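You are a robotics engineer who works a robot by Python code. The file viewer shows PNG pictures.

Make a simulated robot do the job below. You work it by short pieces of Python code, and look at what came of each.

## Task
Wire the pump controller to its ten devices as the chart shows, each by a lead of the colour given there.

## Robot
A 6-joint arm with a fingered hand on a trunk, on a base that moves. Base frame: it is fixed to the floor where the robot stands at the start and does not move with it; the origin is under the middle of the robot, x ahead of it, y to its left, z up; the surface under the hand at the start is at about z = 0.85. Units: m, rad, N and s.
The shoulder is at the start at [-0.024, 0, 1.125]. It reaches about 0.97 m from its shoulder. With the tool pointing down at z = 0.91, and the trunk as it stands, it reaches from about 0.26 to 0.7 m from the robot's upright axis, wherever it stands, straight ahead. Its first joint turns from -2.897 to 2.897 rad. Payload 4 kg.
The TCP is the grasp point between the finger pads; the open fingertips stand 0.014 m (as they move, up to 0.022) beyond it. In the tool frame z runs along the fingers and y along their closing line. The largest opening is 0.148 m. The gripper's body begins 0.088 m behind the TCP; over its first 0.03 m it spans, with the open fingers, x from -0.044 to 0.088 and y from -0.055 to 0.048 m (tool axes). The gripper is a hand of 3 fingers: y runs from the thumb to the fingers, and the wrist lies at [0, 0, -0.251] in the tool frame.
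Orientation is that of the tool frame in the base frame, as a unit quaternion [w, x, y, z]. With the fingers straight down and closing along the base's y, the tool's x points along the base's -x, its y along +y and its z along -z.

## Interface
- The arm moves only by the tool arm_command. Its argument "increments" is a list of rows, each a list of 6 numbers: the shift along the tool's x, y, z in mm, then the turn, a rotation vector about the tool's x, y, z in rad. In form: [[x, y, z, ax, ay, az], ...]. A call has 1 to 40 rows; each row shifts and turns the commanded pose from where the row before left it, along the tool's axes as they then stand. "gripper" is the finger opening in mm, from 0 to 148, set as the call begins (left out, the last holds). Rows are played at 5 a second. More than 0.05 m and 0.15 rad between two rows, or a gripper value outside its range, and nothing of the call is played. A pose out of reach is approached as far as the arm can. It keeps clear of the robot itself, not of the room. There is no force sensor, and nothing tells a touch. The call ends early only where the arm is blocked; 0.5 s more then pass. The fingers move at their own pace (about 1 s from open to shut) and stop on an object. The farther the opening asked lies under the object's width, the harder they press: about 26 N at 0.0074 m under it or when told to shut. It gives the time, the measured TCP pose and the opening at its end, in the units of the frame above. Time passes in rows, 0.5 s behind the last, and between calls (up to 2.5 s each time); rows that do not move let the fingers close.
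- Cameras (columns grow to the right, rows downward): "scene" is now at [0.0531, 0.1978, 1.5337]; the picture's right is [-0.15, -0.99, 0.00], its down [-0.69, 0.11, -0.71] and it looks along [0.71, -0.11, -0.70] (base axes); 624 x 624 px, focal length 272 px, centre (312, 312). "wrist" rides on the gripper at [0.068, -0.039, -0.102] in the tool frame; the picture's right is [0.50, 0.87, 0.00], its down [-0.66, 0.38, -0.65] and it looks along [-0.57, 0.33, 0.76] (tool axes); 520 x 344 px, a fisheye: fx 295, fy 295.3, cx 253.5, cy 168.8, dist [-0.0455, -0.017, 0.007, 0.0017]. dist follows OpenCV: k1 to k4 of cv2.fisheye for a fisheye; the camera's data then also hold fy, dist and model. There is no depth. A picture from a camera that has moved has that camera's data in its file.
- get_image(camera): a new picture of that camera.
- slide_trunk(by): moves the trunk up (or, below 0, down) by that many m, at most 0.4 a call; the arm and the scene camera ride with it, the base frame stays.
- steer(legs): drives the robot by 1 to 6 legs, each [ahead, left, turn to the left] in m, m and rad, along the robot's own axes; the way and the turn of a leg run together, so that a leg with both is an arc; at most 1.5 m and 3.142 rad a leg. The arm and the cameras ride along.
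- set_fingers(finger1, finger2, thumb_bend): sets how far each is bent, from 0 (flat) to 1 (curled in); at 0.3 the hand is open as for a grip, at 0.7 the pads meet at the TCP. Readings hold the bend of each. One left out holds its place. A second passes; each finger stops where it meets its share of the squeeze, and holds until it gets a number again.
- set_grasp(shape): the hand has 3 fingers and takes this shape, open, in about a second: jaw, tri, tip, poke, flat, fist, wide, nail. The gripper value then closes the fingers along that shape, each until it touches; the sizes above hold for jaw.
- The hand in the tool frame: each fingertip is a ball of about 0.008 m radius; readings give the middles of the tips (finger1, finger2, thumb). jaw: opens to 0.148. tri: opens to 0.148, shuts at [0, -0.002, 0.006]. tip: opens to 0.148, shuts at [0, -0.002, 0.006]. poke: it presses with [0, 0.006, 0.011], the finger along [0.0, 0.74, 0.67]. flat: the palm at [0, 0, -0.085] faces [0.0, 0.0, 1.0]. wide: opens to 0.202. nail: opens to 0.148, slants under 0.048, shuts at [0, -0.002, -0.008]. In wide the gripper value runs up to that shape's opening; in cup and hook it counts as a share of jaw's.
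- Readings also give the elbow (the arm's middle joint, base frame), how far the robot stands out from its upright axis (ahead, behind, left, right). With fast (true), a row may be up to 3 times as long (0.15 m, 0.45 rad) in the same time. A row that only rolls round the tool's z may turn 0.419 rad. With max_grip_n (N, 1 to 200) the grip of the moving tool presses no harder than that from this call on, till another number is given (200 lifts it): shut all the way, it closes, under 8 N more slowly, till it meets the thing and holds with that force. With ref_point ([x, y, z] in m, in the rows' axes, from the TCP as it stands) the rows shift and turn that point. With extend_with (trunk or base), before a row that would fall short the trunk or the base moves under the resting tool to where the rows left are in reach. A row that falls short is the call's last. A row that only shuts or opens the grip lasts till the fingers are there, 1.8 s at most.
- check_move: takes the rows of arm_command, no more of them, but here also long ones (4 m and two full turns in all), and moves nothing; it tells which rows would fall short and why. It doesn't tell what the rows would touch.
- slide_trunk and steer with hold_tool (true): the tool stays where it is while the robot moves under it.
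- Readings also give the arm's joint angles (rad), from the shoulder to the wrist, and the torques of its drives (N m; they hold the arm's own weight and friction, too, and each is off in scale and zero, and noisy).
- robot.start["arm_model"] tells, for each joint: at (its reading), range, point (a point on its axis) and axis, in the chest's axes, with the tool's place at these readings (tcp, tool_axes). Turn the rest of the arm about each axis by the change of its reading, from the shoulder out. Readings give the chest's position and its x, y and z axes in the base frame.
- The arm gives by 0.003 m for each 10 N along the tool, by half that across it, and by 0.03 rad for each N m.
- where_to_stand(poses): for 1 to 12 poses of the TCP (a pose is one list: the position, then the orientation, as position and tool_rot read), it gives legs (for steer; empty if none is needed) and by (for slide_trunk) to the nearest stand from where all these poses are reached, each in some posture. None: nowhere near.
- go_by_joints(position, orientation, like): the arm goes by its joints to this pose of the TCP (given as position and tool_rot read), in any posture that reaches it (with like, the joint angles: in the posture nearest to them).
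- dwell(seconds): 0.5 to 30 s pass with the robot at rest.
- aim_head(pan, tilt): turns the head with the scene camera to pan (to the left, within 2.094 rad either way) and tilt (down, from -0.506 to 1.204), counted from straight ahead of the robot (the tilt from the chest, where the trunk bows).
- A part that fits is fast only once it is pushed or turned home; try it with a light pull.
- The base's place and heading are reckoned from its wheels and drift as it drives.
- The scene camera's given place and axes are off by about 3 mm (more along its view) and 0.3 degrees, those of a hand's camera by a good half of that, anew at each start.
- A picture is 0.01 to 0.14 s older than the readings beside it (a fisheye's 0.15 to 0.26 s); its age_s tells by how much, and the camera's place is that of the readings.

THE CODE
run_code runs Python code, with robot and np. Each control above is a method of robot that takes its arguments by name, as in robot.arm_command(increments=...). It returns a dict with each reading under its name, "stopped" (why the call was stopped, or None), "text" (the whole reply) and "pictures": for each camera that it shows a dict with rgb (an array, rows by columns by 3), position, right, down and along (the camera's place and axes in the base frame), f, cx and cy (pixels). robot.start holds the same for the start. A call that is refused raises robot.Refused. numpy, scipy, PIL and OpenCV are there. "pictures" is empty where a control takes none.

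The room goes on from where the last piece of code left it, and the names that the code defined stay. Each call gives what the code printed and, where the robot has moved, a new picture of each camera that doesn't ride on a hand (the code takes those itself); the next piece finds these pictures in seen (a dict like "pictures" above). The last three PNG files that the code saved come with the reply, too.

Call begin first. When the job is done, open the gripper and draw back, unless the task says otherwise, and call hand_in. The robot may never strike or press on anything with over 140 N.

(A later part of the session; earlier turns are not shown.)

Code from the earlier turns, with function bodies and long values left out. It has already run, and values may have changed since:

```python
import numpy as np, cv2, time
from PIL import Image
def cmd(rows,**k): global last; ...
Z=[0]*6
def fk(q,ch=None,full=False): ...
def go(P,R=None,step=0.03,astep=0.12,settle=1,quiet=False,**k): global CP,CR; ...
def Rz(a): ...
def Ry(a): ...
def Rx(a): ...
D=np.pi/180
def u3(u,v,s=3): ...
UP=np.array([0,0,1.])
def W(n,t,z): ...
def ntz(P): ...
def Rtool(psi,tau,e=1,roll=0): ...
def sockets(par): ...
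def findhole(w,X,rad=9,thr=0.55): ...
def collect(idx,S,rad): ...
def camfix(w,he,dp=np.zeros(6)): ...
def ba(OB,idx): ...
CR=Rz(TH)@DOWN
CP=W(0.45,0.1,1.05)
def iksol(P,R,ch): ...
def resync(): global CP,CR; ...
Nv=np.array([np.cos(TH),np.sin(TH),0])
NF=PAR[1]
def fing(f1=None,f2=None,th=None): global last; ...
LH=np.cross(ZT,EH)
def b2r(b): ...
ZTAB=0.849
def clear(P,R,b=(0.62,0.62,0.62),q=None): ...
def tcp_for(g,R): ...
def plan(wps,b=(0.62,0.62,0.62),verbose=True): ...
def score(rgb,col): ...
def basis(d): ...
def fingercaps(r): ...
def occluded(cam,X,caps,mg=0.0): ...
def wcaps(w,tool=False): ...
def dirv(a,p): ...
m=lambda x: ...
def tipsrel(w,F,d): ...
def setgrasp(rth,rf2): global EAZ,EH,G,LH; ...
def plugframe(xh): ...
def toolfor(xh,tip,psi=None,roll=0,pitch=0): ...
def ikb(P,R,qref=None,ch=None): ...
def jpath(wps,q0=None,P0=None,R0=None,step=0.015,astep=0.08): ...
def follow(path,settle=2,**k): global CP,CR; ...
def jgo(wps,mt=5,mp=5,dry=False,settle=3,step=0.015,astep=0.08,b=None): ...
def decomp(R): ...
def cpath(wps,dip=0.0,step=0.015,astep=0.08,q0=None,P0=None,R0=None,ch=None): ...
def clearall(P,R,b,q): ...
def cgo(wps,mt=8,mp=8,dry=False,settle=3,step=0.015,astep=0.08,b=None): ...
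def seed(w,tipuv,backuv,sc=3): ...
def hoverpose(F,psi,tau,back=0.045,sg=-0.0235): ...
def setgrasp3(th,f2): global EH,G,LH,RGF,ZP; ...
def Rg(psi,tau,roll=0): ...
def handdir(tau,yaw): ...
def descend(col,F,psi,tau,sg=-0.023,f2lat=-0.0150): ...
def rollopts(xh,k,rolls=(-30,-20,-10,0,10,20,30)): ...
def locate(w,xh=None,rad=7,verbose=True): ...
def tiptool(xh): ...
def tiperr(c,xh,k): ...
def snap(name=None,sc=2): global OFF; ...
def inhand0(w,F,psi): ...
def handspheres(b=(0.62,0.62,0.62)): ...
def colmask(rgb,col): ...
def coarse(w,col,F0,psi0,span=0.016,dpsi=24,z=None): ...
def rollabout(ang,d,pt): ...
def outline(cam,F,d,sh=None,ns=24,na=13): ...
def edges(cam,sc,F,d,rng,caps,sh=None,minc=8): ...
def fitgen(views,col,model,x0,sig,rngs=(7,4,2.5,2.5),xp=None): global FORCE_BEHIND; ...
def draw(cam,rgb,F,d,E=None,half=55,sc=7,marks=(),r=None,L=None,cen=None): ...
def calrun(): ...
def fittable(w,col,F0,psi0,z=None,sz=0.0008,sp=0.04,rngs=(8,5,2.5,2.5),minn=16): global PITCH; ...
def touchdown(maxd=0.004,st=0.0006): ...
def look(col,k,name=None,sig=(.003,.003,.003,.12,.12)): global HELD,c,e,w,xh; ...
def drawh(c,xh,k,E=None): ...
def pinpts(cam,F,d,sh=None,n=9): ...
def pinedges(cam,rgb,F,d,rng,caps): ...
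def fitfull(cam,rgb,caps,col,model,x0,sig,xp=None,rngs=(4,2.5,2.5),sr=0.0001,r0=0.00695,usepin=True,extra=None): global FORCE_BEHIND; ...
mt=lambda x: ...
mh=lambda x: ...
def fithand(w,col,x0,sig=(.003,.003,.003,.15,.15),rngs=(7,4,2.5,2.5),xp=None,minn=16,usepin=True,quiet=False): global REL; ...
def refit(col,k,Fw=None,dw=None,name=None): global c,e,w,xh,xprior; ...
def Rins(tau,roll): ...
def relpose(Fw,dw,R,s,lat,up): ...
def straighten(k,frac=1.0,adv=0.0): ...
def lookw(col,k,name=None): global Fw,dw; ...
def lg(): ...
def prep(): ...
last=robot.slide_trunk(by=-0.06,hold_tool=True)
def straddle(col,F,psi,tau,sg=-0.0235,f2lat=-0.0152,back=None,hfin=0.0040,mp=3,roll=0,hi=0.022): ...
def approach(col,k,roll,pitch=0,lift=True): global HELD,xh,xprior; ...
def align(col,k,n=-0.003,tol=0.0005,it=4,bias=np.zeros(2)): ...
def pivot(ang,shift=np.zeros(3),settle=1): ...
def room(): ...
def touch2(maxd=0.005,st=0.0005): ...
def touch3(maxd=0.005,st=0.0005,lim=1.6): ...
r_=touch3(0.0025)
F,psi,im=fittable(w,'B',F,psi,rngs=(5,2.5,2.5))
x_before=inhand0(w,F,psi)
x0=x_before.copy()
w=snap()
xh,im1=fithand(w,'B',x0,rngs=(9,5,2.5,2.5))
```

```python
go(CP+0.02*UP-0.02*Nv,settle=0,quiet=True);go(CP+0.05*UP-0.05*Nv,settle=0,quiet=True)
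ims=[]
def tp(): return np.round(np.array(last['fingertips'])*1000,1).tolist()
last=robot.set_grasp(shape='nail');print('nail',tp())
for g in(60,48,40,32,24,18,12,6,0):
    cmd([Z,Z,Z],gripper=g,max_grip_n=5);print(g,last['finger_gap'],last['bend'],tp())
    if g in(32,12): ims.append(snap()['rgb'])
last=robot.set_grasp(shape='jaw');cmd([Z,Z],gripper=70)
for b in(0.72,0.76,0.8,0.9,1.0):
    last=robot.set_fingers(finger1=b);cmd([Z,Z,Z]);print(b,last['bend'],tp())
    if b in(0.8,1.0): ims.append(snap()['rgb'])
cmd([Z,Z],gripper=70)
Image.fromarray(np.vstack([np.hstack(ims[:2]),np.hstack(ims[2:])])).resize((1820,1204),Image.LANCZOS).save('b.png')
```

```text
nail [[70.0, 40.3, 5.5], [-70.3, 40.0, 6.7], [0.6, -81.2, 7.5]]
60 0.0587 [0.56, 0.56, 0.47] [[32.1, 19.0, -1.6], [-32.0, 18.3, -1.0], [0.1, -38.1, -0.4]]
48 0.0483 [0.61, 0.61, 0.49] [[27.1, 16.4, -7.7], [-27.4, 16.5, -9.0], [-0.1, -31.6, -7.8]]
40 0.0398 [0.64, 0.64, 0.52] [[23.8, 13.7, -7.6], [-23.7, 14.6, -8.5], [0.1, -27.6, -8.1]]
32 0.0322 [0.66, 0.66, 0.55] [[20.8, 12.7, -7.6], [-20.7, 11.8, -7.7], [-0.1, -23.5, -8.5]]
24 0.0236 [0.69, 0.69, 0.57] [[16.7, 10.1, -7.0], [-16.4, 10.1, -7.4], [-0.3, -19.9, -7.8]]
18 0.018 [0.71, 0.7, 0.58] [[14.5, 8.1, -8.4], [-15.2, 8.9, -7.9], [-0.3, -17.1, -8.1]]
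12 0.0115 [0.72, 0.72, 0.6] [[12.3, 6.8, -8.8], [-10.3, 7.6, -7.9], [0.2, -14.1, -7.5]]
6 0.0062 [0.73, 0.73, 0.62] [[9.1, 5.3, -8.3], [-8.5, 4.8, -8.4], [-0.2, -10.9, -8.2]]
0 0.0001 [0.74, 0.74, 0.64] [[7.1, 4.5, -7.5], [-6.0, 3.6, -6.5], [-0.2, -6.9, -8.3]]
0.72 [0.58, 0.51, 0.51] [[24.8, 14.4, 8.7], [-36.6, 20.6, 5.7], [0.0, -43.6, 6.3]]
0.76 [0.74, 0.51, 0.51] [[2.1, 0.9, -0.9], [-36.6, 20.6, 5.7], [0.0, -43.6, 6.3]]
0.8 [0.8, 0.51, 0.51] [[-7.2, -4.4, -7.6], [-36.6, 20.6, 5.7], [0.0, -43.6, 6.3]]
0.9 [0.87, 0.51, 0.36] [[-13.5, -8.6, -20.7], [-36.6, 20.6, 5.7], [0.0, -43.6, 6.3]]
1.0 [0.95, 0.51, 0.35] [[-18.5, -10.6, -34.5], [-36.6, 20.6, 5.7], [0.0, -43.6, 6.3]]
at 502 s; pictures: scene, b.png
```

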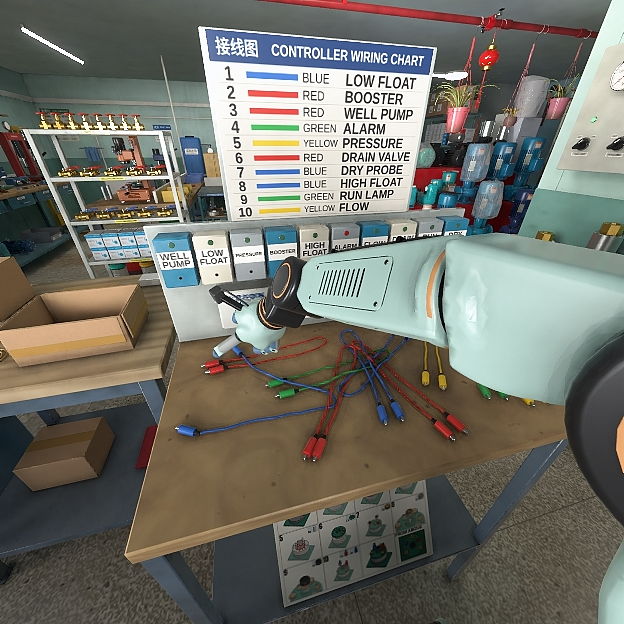

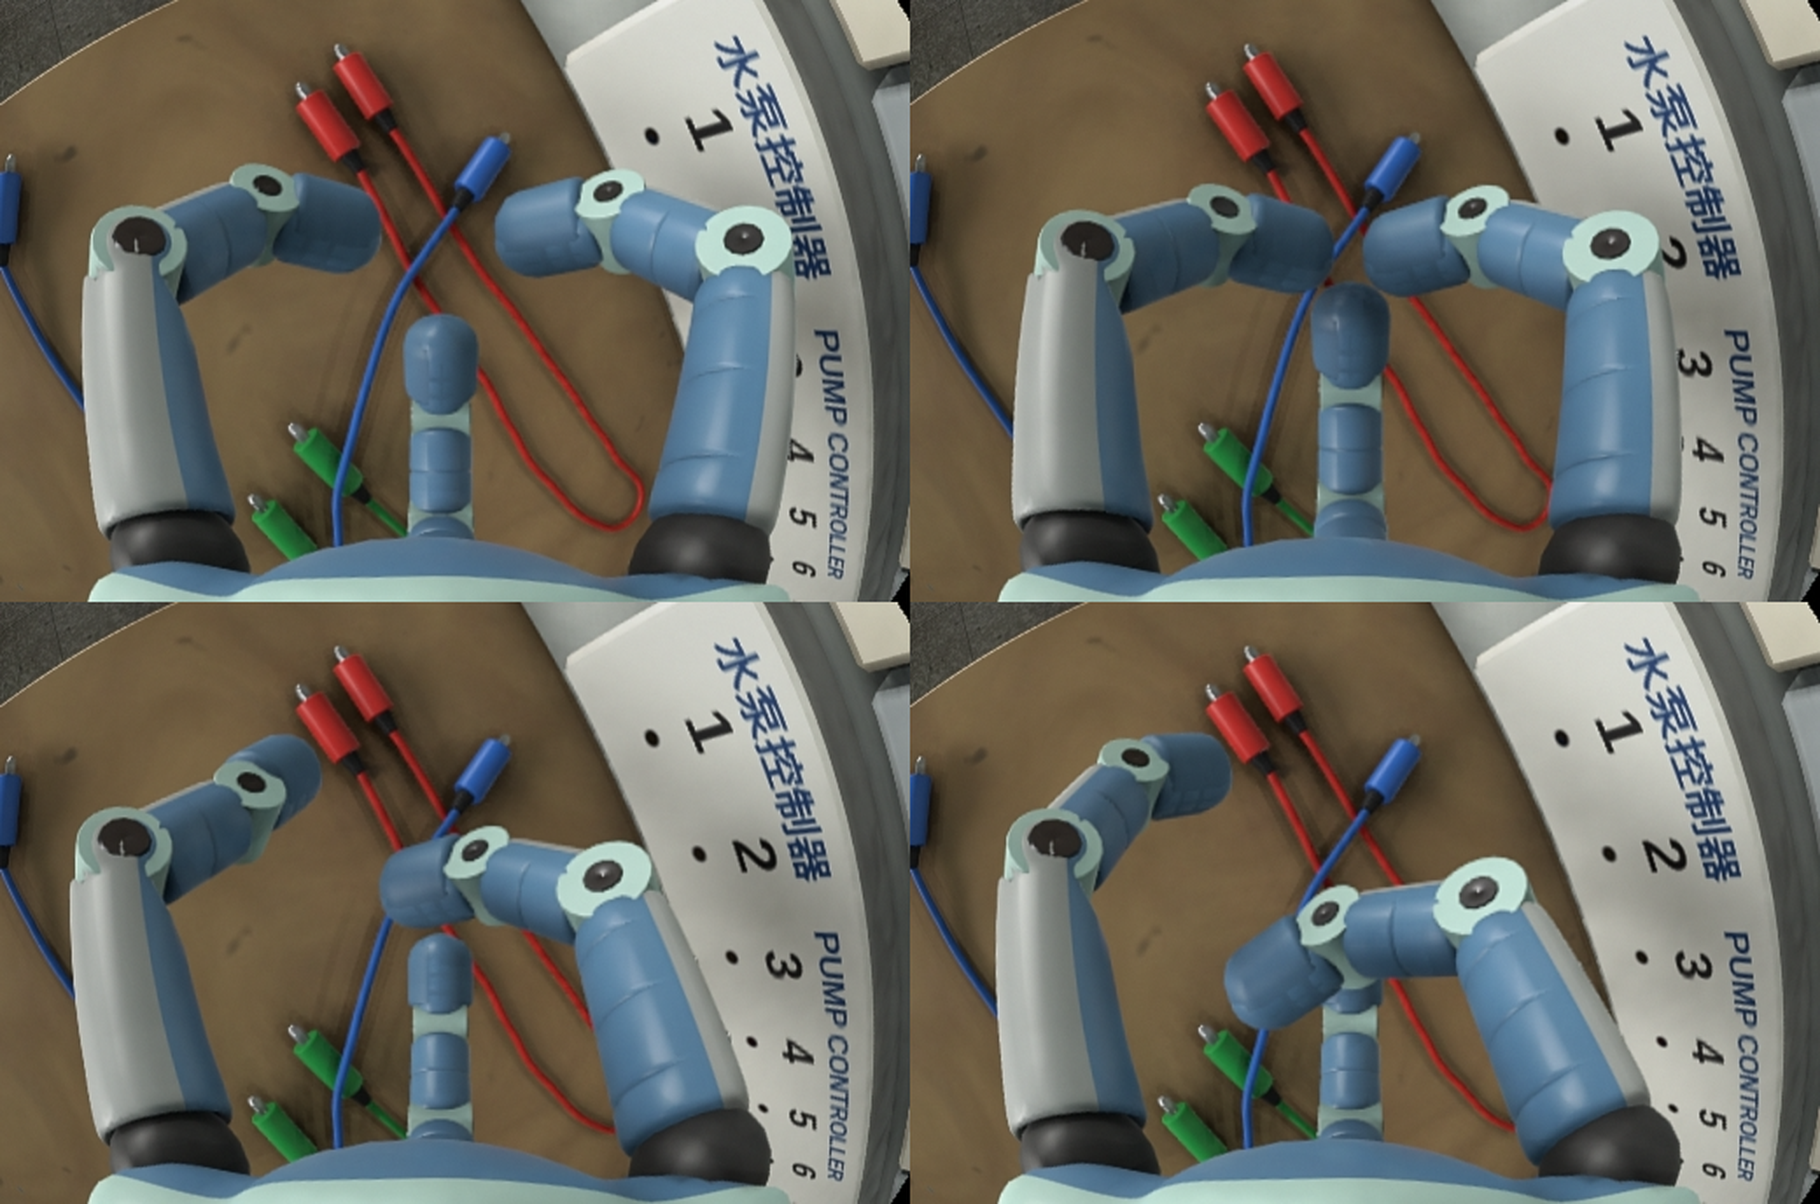

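```python
def prep2(b=0.625,th=0.66,n=8,shape='tri'):
    global last
    last=robot.set_grasp(shape=shape);cmd([Z,Z],gripper=45,max_grip_n=n);fing(b,b,th);cmd([Z,Z]);lg()
prep2()
setgrasp3([-0.0145,0.0084,0.006],[0.0145,0.0084,0.006])
P,R=hoverpose(F-0.005*Nv,psi,46*D,back=0.04)
cgo([(P,R)],mt=5,mp=5,dry=True)
Pg=tcp_for(F-0.023*dirv(psi,0)+0.004*UP,R)
print([ (n,round((NF-(Pg+R@c_)@Nv-r)*1000,1),round(((Pg+R@c_)[2]-r-ZTAB)*1000,1)) for c_,r,n in handspheres((0.64,0.64,0.68))],np.round(ikb(Pg,R)[0],2))
```

```text
bend [0.61, 0.62, 0.66] gap 0.0193 tips [[20.1, 12.5, 6.2], [-20.5, 10.5, 6.0], [0.6, -15.7, 5.6]] 
   506.9 [0.61, 0.62, 0.66] [[20.1, 12.5, 6.2], [-20.5, 10.5, 6.0], [0.6, -15.7, 5.6]] [-1.21, -15.08, 0.04, -8.0, 0.33, -0.56, 0.05]
EH [ 0. -1.  0.] LH [1. 0. 0.] G [0.     0.0084 0.006 ]
cgo True 22 rows dip 0 err 0.0000 jump 0.09 table 25.4 tip panel 25.2 tip j6 0.35..0.46 qend [-0.28  0.2   0.    1.59  0.3   0.35  2.66]
[('tip', np.float64(22.3), np.float64(1.6)), ('dip', np.float64(26.9), np.float64(3.3)), ('pip', np.float64(42.9), np.float64(17.5)), ('base', np.float64(79.2), np.float64(59.3)), ('tip', np.float64(37.4), np.float64(1.6)), ('dip', np.float64(52.8), np.float64(3.3)), ('pip', np.float64(79.5), np.float64(17.5)), ('base', np.float64(108.7), np.float64(59.3)), ('tip', np.float64(16.5), np.float64(17.2)), ('dip', np.float64(16.7), np.float64(38.8)), ('pip', np.float64(17.2), np.float64(68.9)), ('base', np.float64(59.7), np.float64(99.2)), ('body', np.float64(67.7), np.float64(59.4)), ('flange', np.float64(115.2), np.float64(110.6)), ('cam', np.float64(23.5), np.float64(107.0)), ('wrist', np.float64(128.1), np.float64(126.9))] [-0.32  0.27  0.    1.56  0.23  0.3   2.75]
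at 507 s; pictures: scene
```

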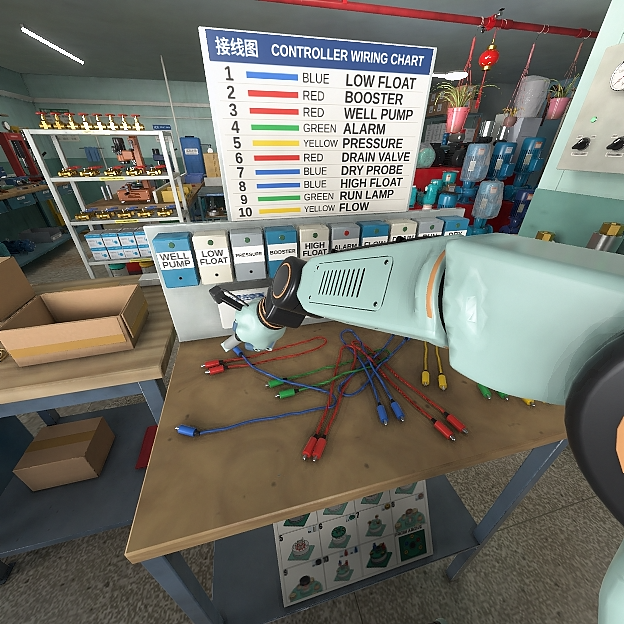

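```python
PAIR=[0,1];TOP=2
def straddle2(col,F,psi,tau,sg=-0.023,back=None,hfin=0.0062,mp=3,roll=0,hi=0.022):
    R=Rg(psi,tau,roll);ims=[];back=np.zeros(3) if back is None else back
    m_=np.array(last['fingertips'])[PAIR].mean(0);d=dirv(psi,0)
    P=F+sg*d-R@m_
    cgo([(P+hi*UP+back,R)],mt=3,mp=mp,settle=0,step=0.012)
    go(P+0.0155*UP+0.5*back,settle=2,step=0.005,quiet=True)
    for h in(0.0095,hfin):
        w=snap();F,psi,im=fittable(w,col,F,psi,rngs=(6,4,2.5,2.5));o=tipsrel(w,F,dirv(psi,0))[PAIR].mean(0);ims.append(im)
        d=dirv(psi,0);lat=np.cross(UP,d);g=CP+CR@m_;R=Rg(psi,tau,roll) if h>0.009 else CR
        dg=d*(sg-o[0])-lat*o[1]-UP*(o[2]-h)
        if np.linalg.norm(dg[:2])>0.009 or abs(dg[2])>0.011: Image.fromarray(np.hstack(ims)).save('a.png');raise RuntimeError('large correction %s'%dg)
        if h>0.009 and not back.any(): go(g+dg*[1,1,0]-R@m_,R,settle=0,quiet=True)
        go(g+dg-R@m_,R,step=0.003,settle=2,quiet=True)
    w=snap();F,psi,im=fittable(w,col,F,psi,rngs=(5,2.5,2.5));o=tipsrel(w,F,dirv(psi,0));ims.append(im);print('tq',last['joint torques'])
    return F,psi,o,ims
cgo([(P,R)],mt=5,mp=5);w=snap('a.png',3)
F,psi=coarse(w,'B',F,psi);F,psi,im=fittable(w,'B',F,psi)
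fing(0.635,0.635,0.67)
F,psi,o,ims=straddle2('B',F,psi,46*D,sg=-0.024);w=snap('b.png',3)
```

```text
cgo True 22 rows dip 0 err 0.0000 jump 0.09 table 25.4 tip panel 25.2 tip j6 0.35..0.46 qend [-0.28  0.2   0.    1.59  0.3   0.35  2.66]
at ntz [0.6891 0.2894 0.8952] err [-1.2 -1.  -1.5] [-2.2  0.4  4.8] j [-0.283, 0.199, 0.0, 1.585, 0.302, 0.354, 2.662]
coarse 0.72 moved 2.3 mm
fit ntz [0.7193 0.3245 0.856 ] psi 36.6 pitch 0.4 {0: (37, -0.01), 1: (6, -0.06), 3: (8, -0.19), 4: (5, -0.22)}
bend [0.63, 0.63, 0.67] gap 0.0156 tips [[17.8, 10.6, 5.9], [-18.2, 9.9, 6.1], [-0.3, -13.9, 5.7]] 
cgo True 3 rows dip 0 err 0.0000 jump 0.09 table 19.8 tip panel 16.3 tip j6 0.33..0.34 qend [-0.34  0.25  0.    1.54  0.07  0.33  2.94]
at ntz [0.699  0.3159 0.8892] err [-1.3  0.3 -0.3] [-3.   5.4  4.8] j [-0.344, 0.248, 0.0, 1.532, 0.061, 0.339, 2.948]
fit ntz [0.7198 0.3239 0.8559] psi 35.9 pitch 1.1 {0: (27, -0.0), 1: (13, -0.0), 3: (8, -0.16), 4: (5, -0.17)}
tips rel plug (along,left,up) f1,f2,th [[-24.9, -17.3, 15.3], [-24.9, 18.7, 15.7], [-8.3, 1.1, 33.0]]
fit ntz [0.7194 0.3245 0.8554] psi 36.7 pitch 0.5 {0: (28, -0.02), 1: (10, 0.02), 3: (9, -0.05), 4: (5, -0.23)}
tips rel plug (along,left,up) f1,f2,th [[-24.9, -18.4, 9.1], [-24.1, 17.6, 9.5], [-7.9, -0.4, 26.8]]
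fit ntz [0.7198 0.3246 0.8557] psi 36.1 pitch 1.3 {0: (23, -0.04), 1: (7, -0.03), 3: (9, -0.12), 4: (4, -0.28)}
tips rel plug (along,left,up) f1,f2,th [[-25.1, -18.7, 6.5], [-24.7, 17.3, 6.9], [-8.3, -0.5, 24.2]]
tq [-2.25, -18.8, 0.5, -7.96, 0.15, -0.77, -0.01]
at 517 s; pictures: scene, a.png, b.png
```

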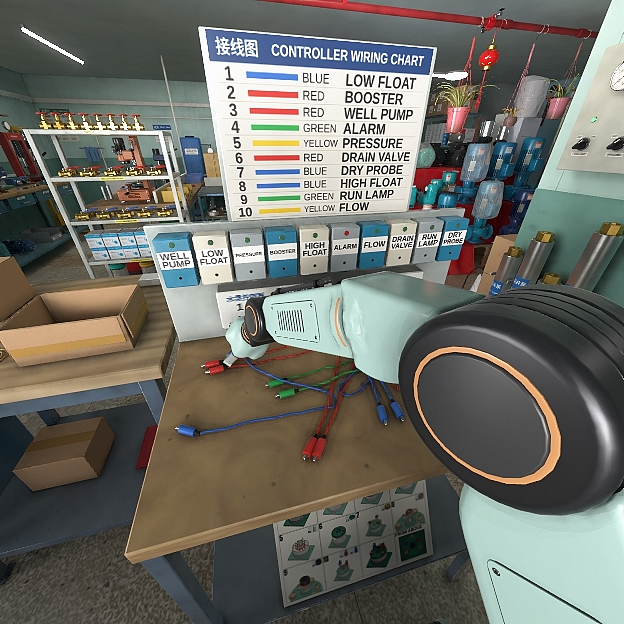

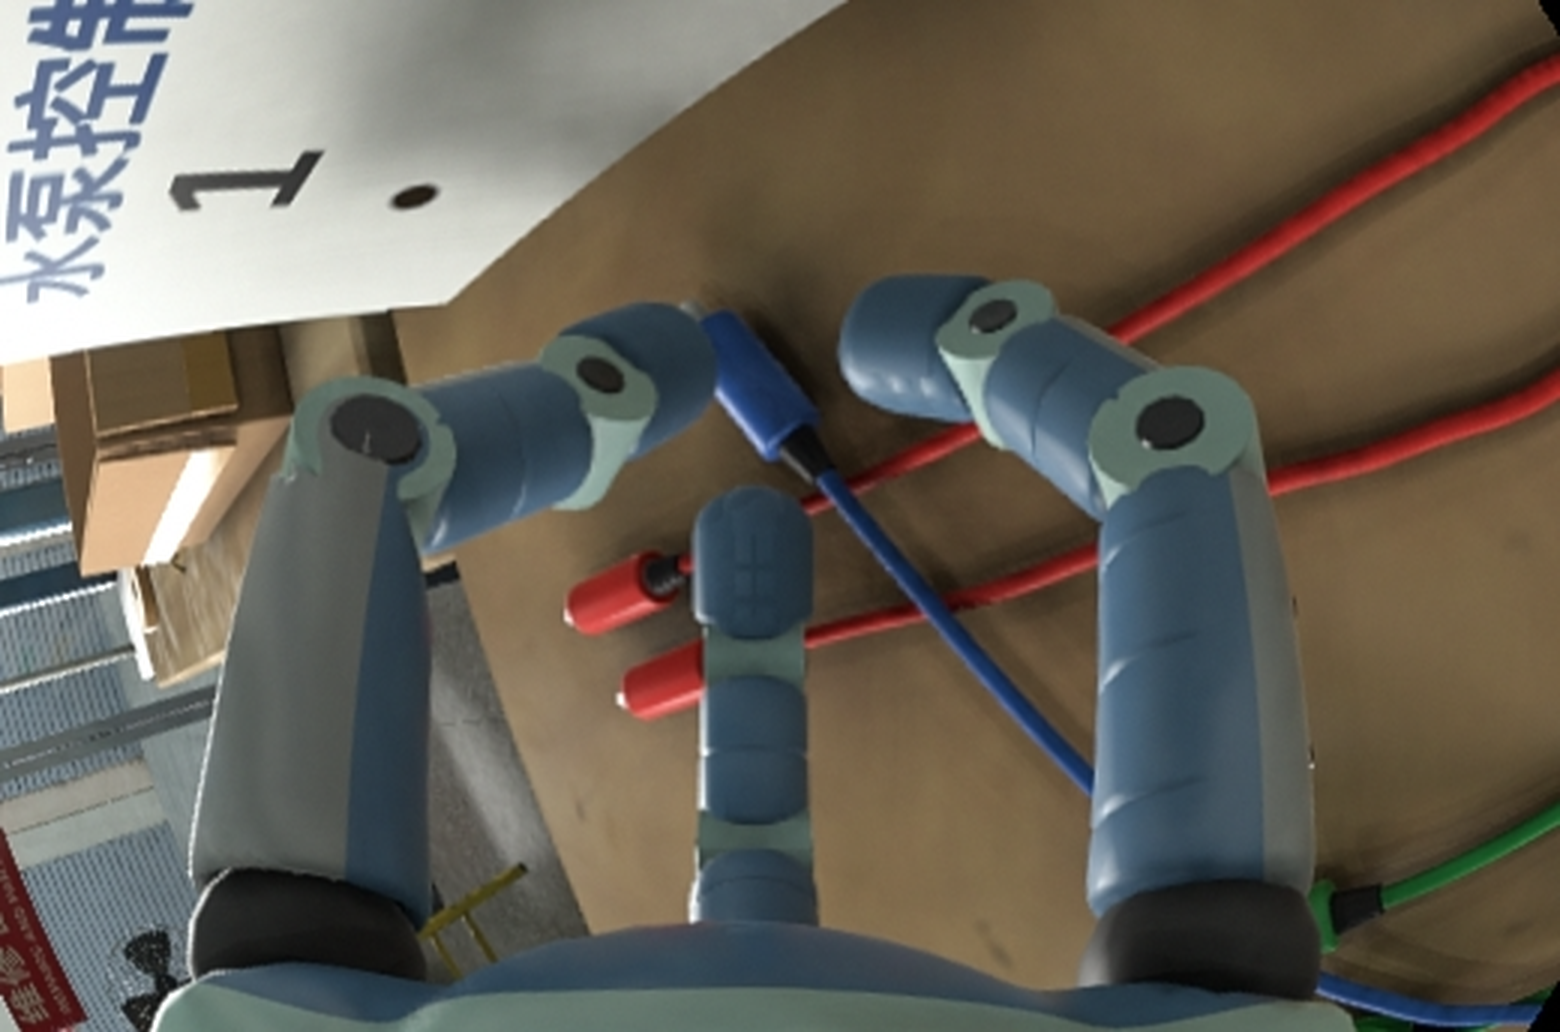

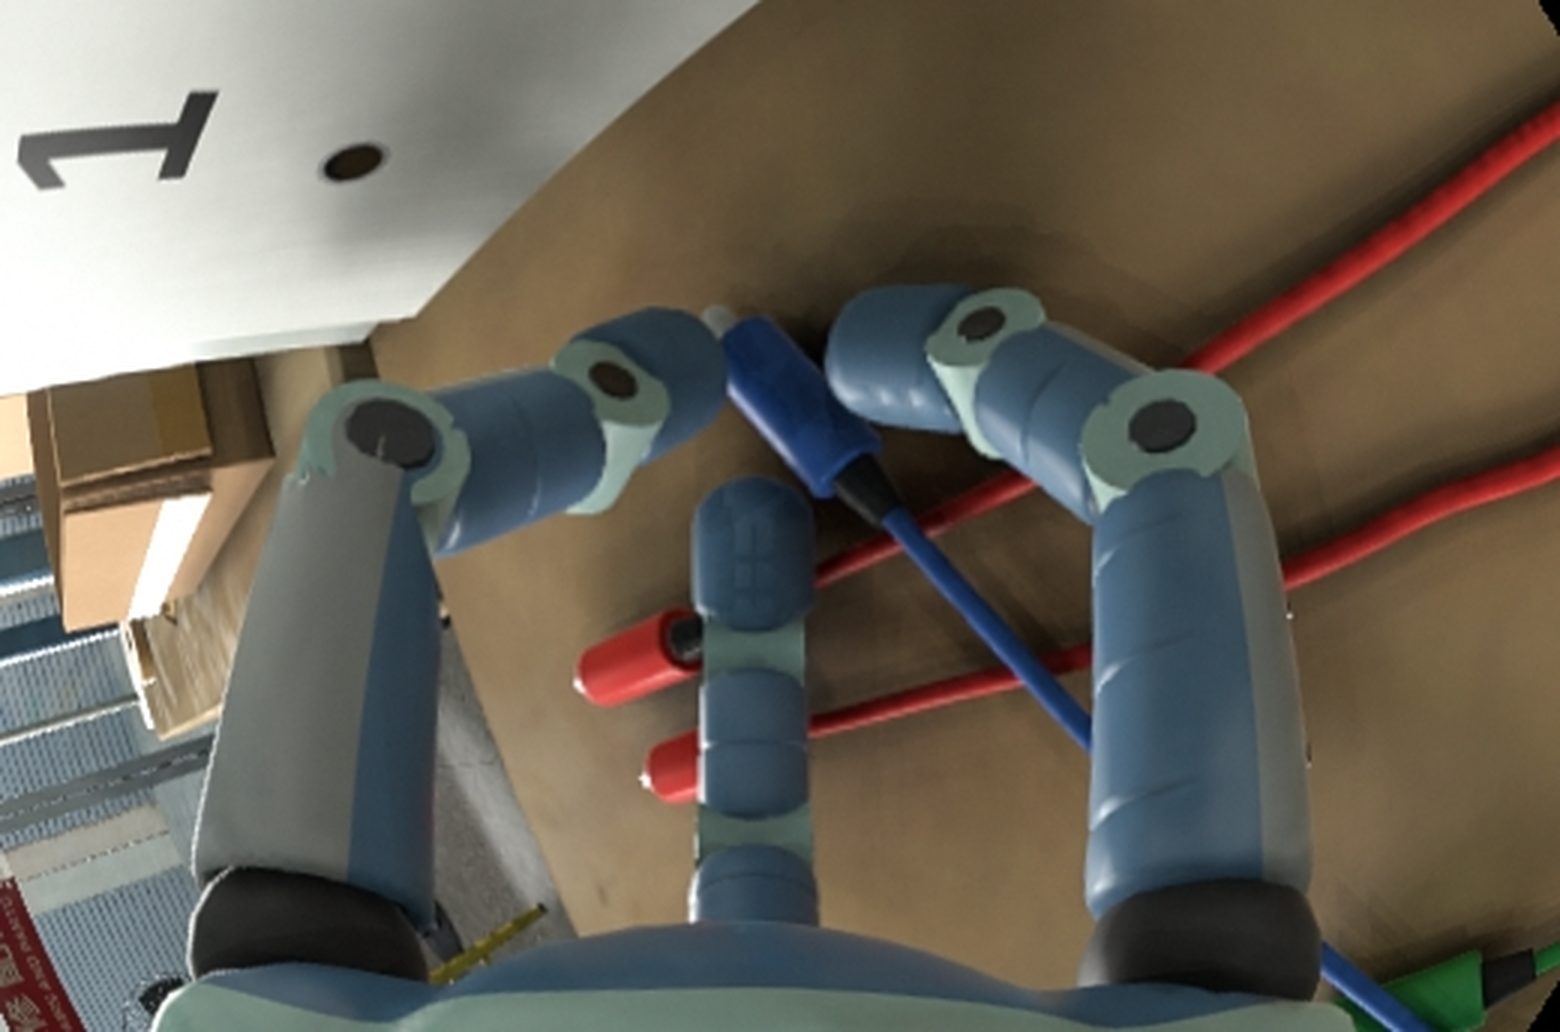

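```python
def touch4(maxd=0.006,st=0.0005,lim=1.3):
    t0=np.array(last['joint torques']);f0=np.array(last['fingertips']);z0=fk(np.array(last['joint angles']))[0][2]
    for i in range(int(round(maxd/st))):
        go(CP-[0,0,st],settle=0,quiet=True);dt=np.array(last['joint torques'])-t0;df=np.array(last['fingertips'])-f0
        ch=np.abs(df).max(1)>1e-5
        print('  down %.1f'%((i+1)*st*1000),'dtq',np.round(dt[[1,3,5]],2),'dz %.1f'%((fk(np.array(last['joint angles']))[0][2]-z0)*1000),ch.astype(int))
        if dt[1]+dt[3]>lim: return 'tq'
    return None
fing(0.645,0.645,None);cmd([Z]);lg()
print(touch4())
w=snap('b.png',3);F,psi,im=fittable(w,'B',F,psi,rngs=(5,2.5,2.5));o=tipsrel(w,F,dirv(psi,0));lg()
```

```text
bend [0.64, 0.64, 0.67] gap 0.0137 tips [[16.0, 10.2, 5.6], [-15.7, 9.4, 5.6], [-0.3, -13.9, 5.7]] 
   518.4 [0.64, 0.64, 0.67] [[16.0, 10.2, 5.6], [-15.7, 9.4, 5.6], [-0.3, -13.9, 5.7]] [-1.72, -19.23, 0.17, -7.9, 0.13, -0.8, 0.0]
  down 0.5 dtq [ 0.63 -0.3   0.06] dz -0.7 [0 0 0]
  down 1.0 dtq [ 0.53  0.05 -0.02] dz -1.9 [0 0 0]
  down 1.5 dtq [ 0.2  -0.02  0.02] dz -1.9 [0 0 0]
  down 2.0 dtq [0.23 0.27 0.02] dz -2.5 [0 0 0]
  down 2.5 dtq [ 0.56  0.61 -0.03] dz -3.2 [0 0 0]
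  down 3.0 dtq [0.53 0.16 0.04] dz -4.2 [0 0 0]
  down 3.5 dtq [0.35 0.16 0.14] dz -4.1 [0 0 0]
  down 4.0 dtq [0.53 0.39 0.08] dz -4.1 [0 0 0]
  down 4.5 dtq [0.61 0.79 0.14] dz -5.7 [1 0 0]
tq
fit ntz [0.7193 0.3238 0.8551] psi 37.1 pitch 0.4 {0: (15, 0.03), 1: (6, 0.05), 3: (8, -0.1), 4: (4, -0.33)}
tips rel plug (along,left,up) f1,f2,th [[-23.1, -15.7, 3.6], [-23.4, 16.3, 3.1], [-7.3, 0.7, 19.8]]
   522.1 [0.64, 0.64, 0.67] [[16.3, 8.6, 5.8], [-15.7, 9.4, 5.6], [-0.3, -13.9, 5.7]] [-1.83, -18.62, 0.1, -7.11, 0.12, -0.66, -0.02]
at 522 s; pictures: scene, b.png
```

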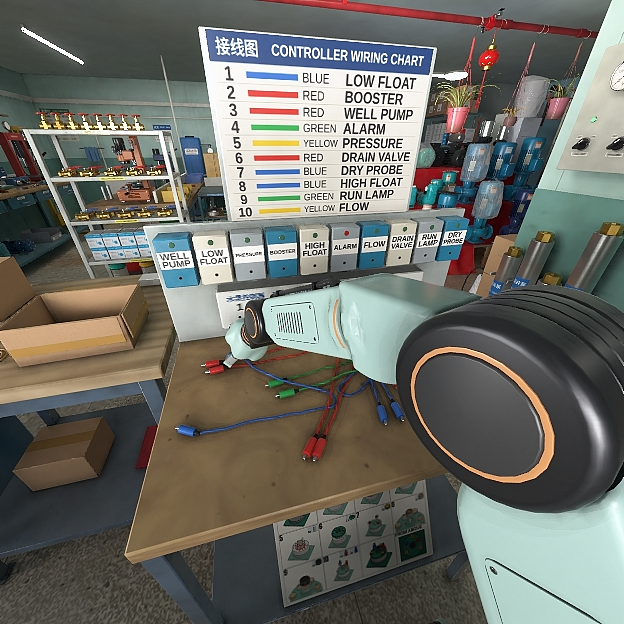

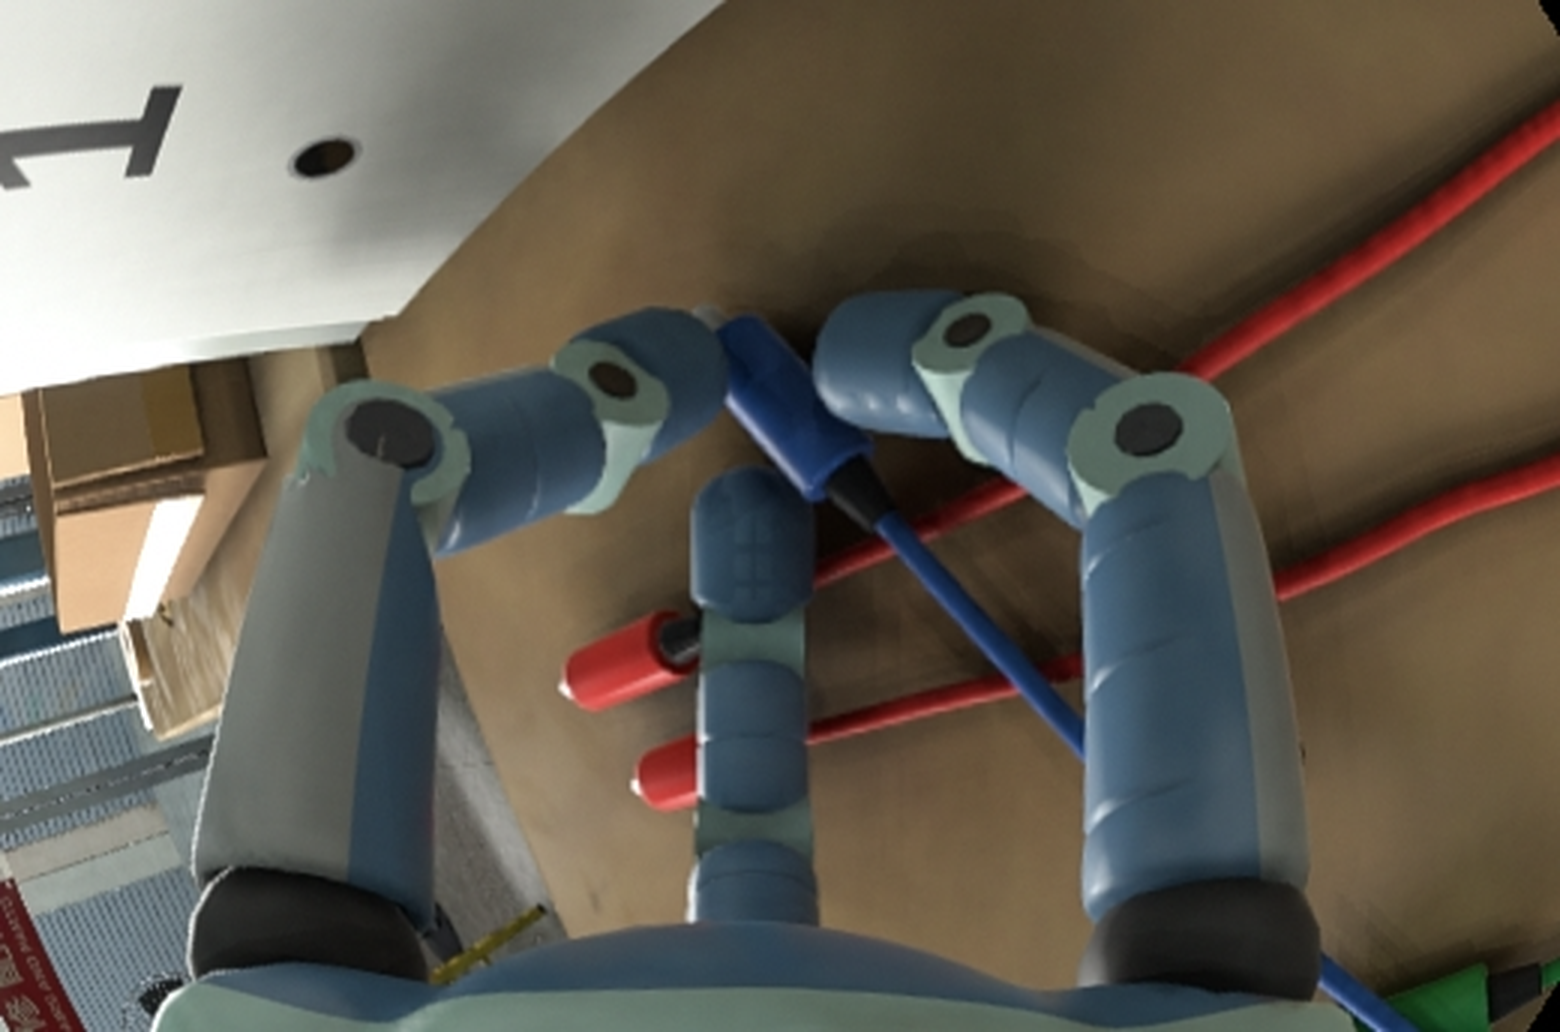

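```python
x_before=inhand0(w,F,psi)
fing(0.68,0.68,None);cmd([Z]);lg()
w=snap();xh,im1=fithand(w,'B',x_before,rngs=(7,4,2.5,2.5))
go(CP+0.015*UP-0.006*Nv,step=0.003,settle=1,quiet=True);lg()
w=snap('b.png',3);xh,im2=fithand(w,'B',xh,rngs=(7,4,2.5,2.5))
for i in range(3): cmd([Z,Z]);lg()
w=snap('b.png',3);xh,im3=fithand(w,'B',xh,rngs=(7,4,2.5,2.5));Image.fromarray(np.hstack([im1,im2,im3])).save('a.png')
```

```text
bend [0.66, 0.66, 0.67] gap 0.0099 tips [[12.8, 7.3, 8.4], [-13.1, 7.2, 7.8], [-0.3, -13.9, 5.7]] 
   523.7 [0.65, 0.66, 0.67] [[12.8, 7.3, 8.4], [-13.1, 7.2, 7.8], [-0.3, -13.9, 5.7]] [-1.92, -17.82, 0.43, -6.97, 0.05, -0.61, 0.02]
hand tip [ -1.  -13.3  33.5] tau 43.7 yaw -0.9 r 6.92 n [10, 5, 9, 3, 7] maxres 0.07 rel [[-23.1, -13.3, 3.9], [-23.1, 12.6, 4.4], [-9.5, -0.4, 20.5]]
   525.4 [0.65, 0.65, 0.67] [[12.8, 7.3, 8.4], [-13.1, 8.0, 7.6], [-0.3, -13.9, 5.7]] [-2.18, -19.29, 0.54, -8.08, 0.02, -0.71, 0.05]
hand tip [ -3.  -11.3  34.9] tau 46.4 yaw -5.4 r 6.95 n [15, 5, 7, 4, 5] maxres 0.05 rel [[-24.1, -12.7, 4.8], [-22.7, 13.2, 4.8], [-10.2, -0.9, 22.0]]
   525.9 [0.65, 0.65, 0.67] [[12.8, 7.3, 8.4], [-13.1, 8.0, 7.6], [-0.3, -13.9, 5.7]] [-1.93, -18.81, 0.51, -8.26, 0.11, -0.84, 0.04]
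   526.4 [0.65, 0.65, 0.67] [[12.8, 7.3, 8.4], [-13.1, 8.0, 7.6], [-0.3, -13.9, 5.7]] [-1.64, -18.71, 0.28, -7.79, 0.12, -0.77, -0.04]
   526.9 [0.65, 0.65, 0.67] [[12.8, 7.3, 8.4], [-13.1, 8.0, 7.6], [-0.3, -13.9, 5.7]] [-1.73, -18.63, 0.25, -7.94, 0.09, -0.77, -0.01]
hand tip [ -3.1 -11.3  35. ] tau 46.2 yaw -5.3 r 6.94 n [15, 5, 7, 3, 5] maxres 0.05 rel [[-24.1, -12.8, 5.0], [-22.8, 13.0, 5.1], [-10.2, -1.0, 22.2]]
at 527 s; pictures: scene, b.png, a.png
```

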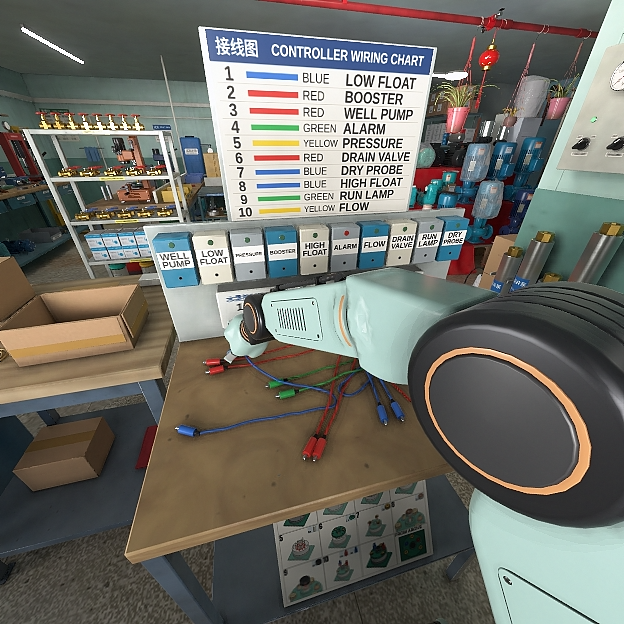

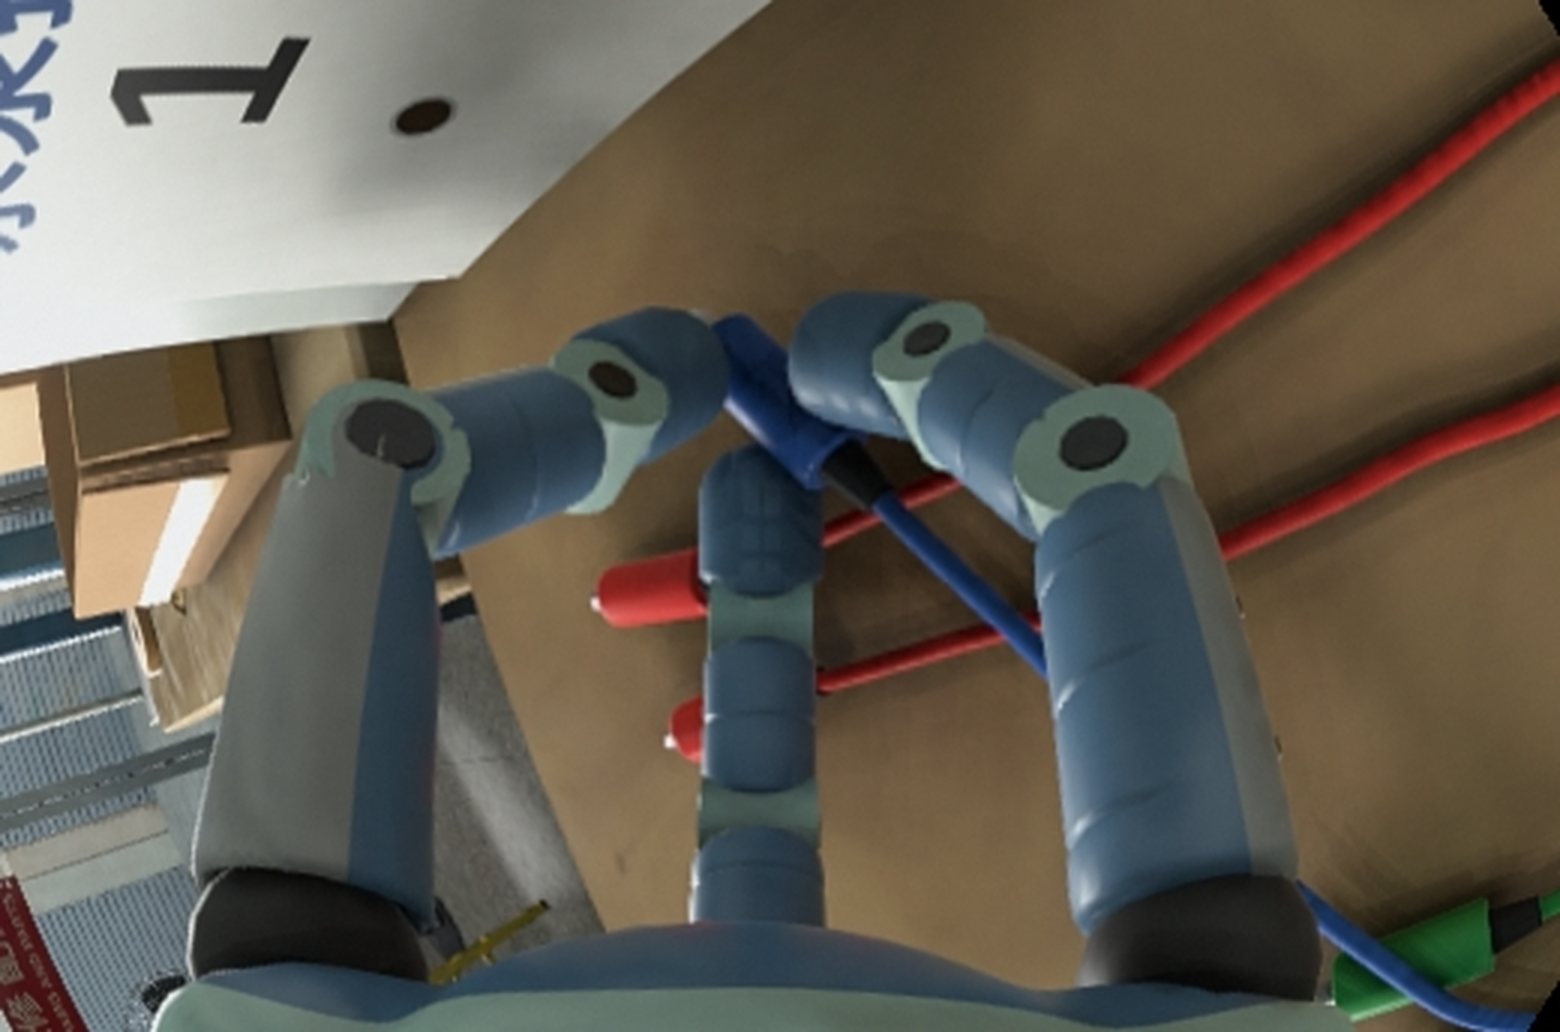

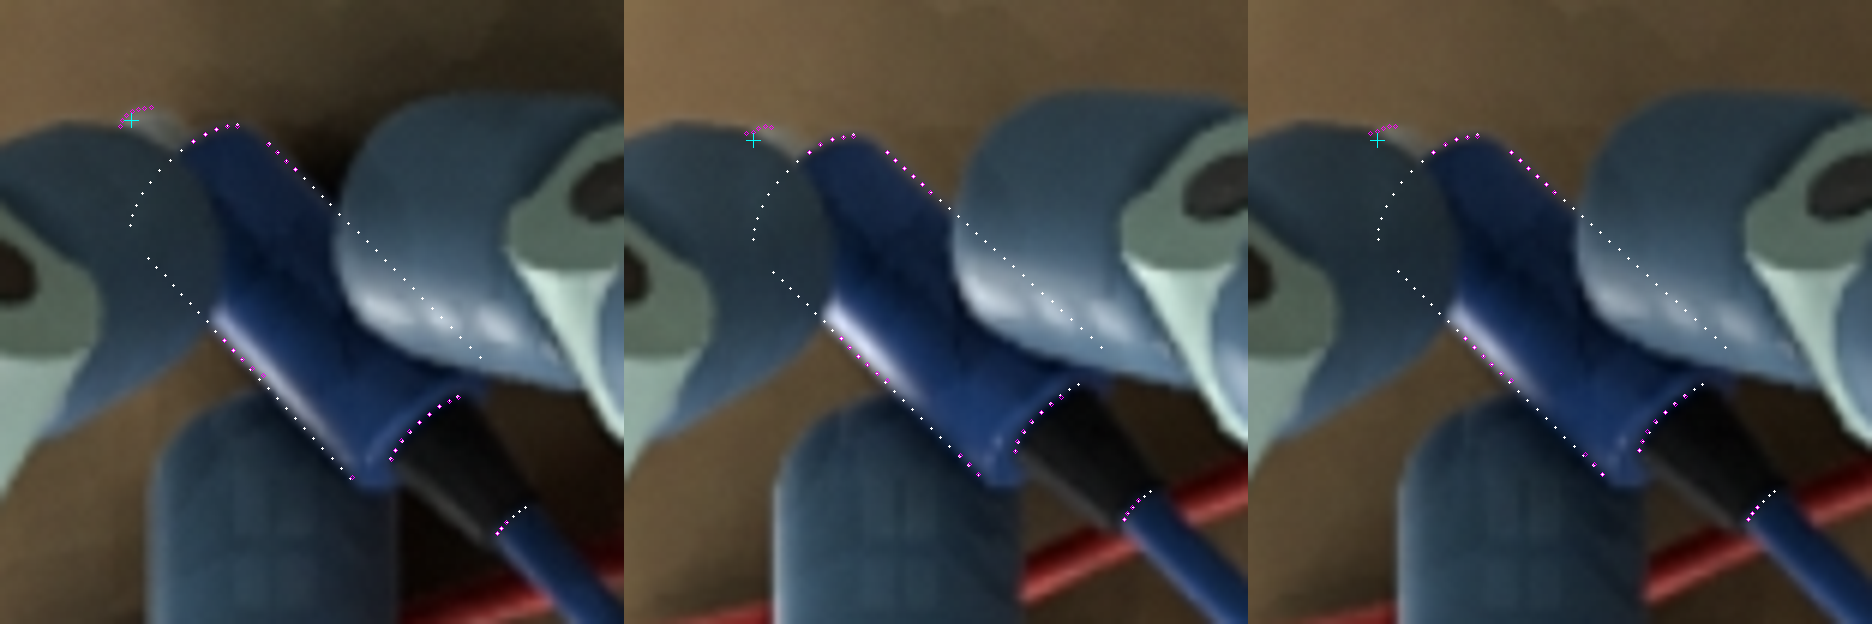

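```python
HELD=xh
R=Rg(45*D,46*D);Pd=W(0.64,0.32,0)+UP*(CP[2]+0.01)
cgo([(Pd,R)],mt=3,mp=3,settle=1,step=0.012);lg()
w=snap();xh,im1=fithand(w,'B',xh,rngs=(7,4,2.5,2.5))
go(CP+0.06*UP,step=0.01,settle=1);lg()
w=snap();xh,im2=fithand(w,'B',xh,rngs=(7,4,2.5,2.5))
for i in range(2): cmd([Z]*10);lg()
w=snap('b.png',3);xh,im3=fithand(w,'B',xh,rngs=(7,4,2.5,2.5));Image.fromarray(np.hstack([im1,im2,im3])).save('a.png')
```

```text
cgo True 5 rows dip 0 err 0.0000 jump 0.10 table 14.2 plug panel 24.4 plug j6 0.30..0.32 qend [-0.34  0.12  0.    1.73  0.43  0.32  2.49]
at ntz [0.6391 0.3198 0.8949] err [-0.9 -0.3  0.5] [-0.4  2.1  4.4] j [-0.339, 0.112, 0.0, 1.73, 0.424, 0.319, 2.496]
   528.4 [0.65, 0.65, 0.67] [[12.8, 7.3, 8.4], [-13.1, 8.0, 7.6], [-0.3, -13.9, 5.7]] [-1.98, -16.28, 0.25, -8.21, 0.13, -0.59, 0.07]
hand tip [ -2.9 -11.5  34.8] tau 45.9 yaw -5.0 r 6.94 n [12, 6, 7, 4, 2] maxres 1.7 rel [[-24.1, -12.8, 4.8], [-22.8, 13.1, 4.9], [-10.1, -0.9, 22.0]]
at [0.5604 0.442  0.9564] err mm [-3.1  1.   2. ] rot mrad [-0.4  2.1  4.4] j [-0.353, 0.063, 0.0, 1.62, 0.265, 0.466, 2.67]
   530.7 [0.65, 0.65, 0.67] [[12.8, 7.3, 8.4], [-11.7, 9.4, 7.4], [-0.3, -13.9, 5.7]] [-1.73, -16.1, 0.35, -8.03, 0.3, -0.82, -0.04]
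hand tip [ -3.4 -12.2  33.4] tau 44.5 yaw -6.9 r 6.99 n [12, 5, 6, 3, 4] maxres 0.26 rel [[-23.8, -12.3, 4.2], [-23.1, 12.3, 3.4], [-9.1, -0.8, 20.9]]
   532.8 [0.65, 0.65, 0.67] [[12.8, 7.3, 8.4], [-11.7, 9.4, 7.4], [-0.3, -13.9, 5.7]] [-1.93, -15.98, 0.27, -8.18, 0.25, -0.79, 0.0]
   534.9 [0.65, 0.65, 0.67] [[12.8, 7.3, 8.4], [-11.7, 9.4, 7.4], [-0.3, -13.9, 5.7]] [-1.54, -15.8, 0.22, -8.06, 0.22, -0.8, 0.04]
hand tip [ -3.  -12.3  32.8] tau 45.1 yaw -6.9 r 6.96 n [13, 5, 7, 4, 4] maxres 0.3 rel [[-23.5, -11.9, 3.4], [-22.7, 12.7, 2.6], [-8.9, -0.5, 20.3]]
at 535 s; pictures: scene, b.png, a.png
```

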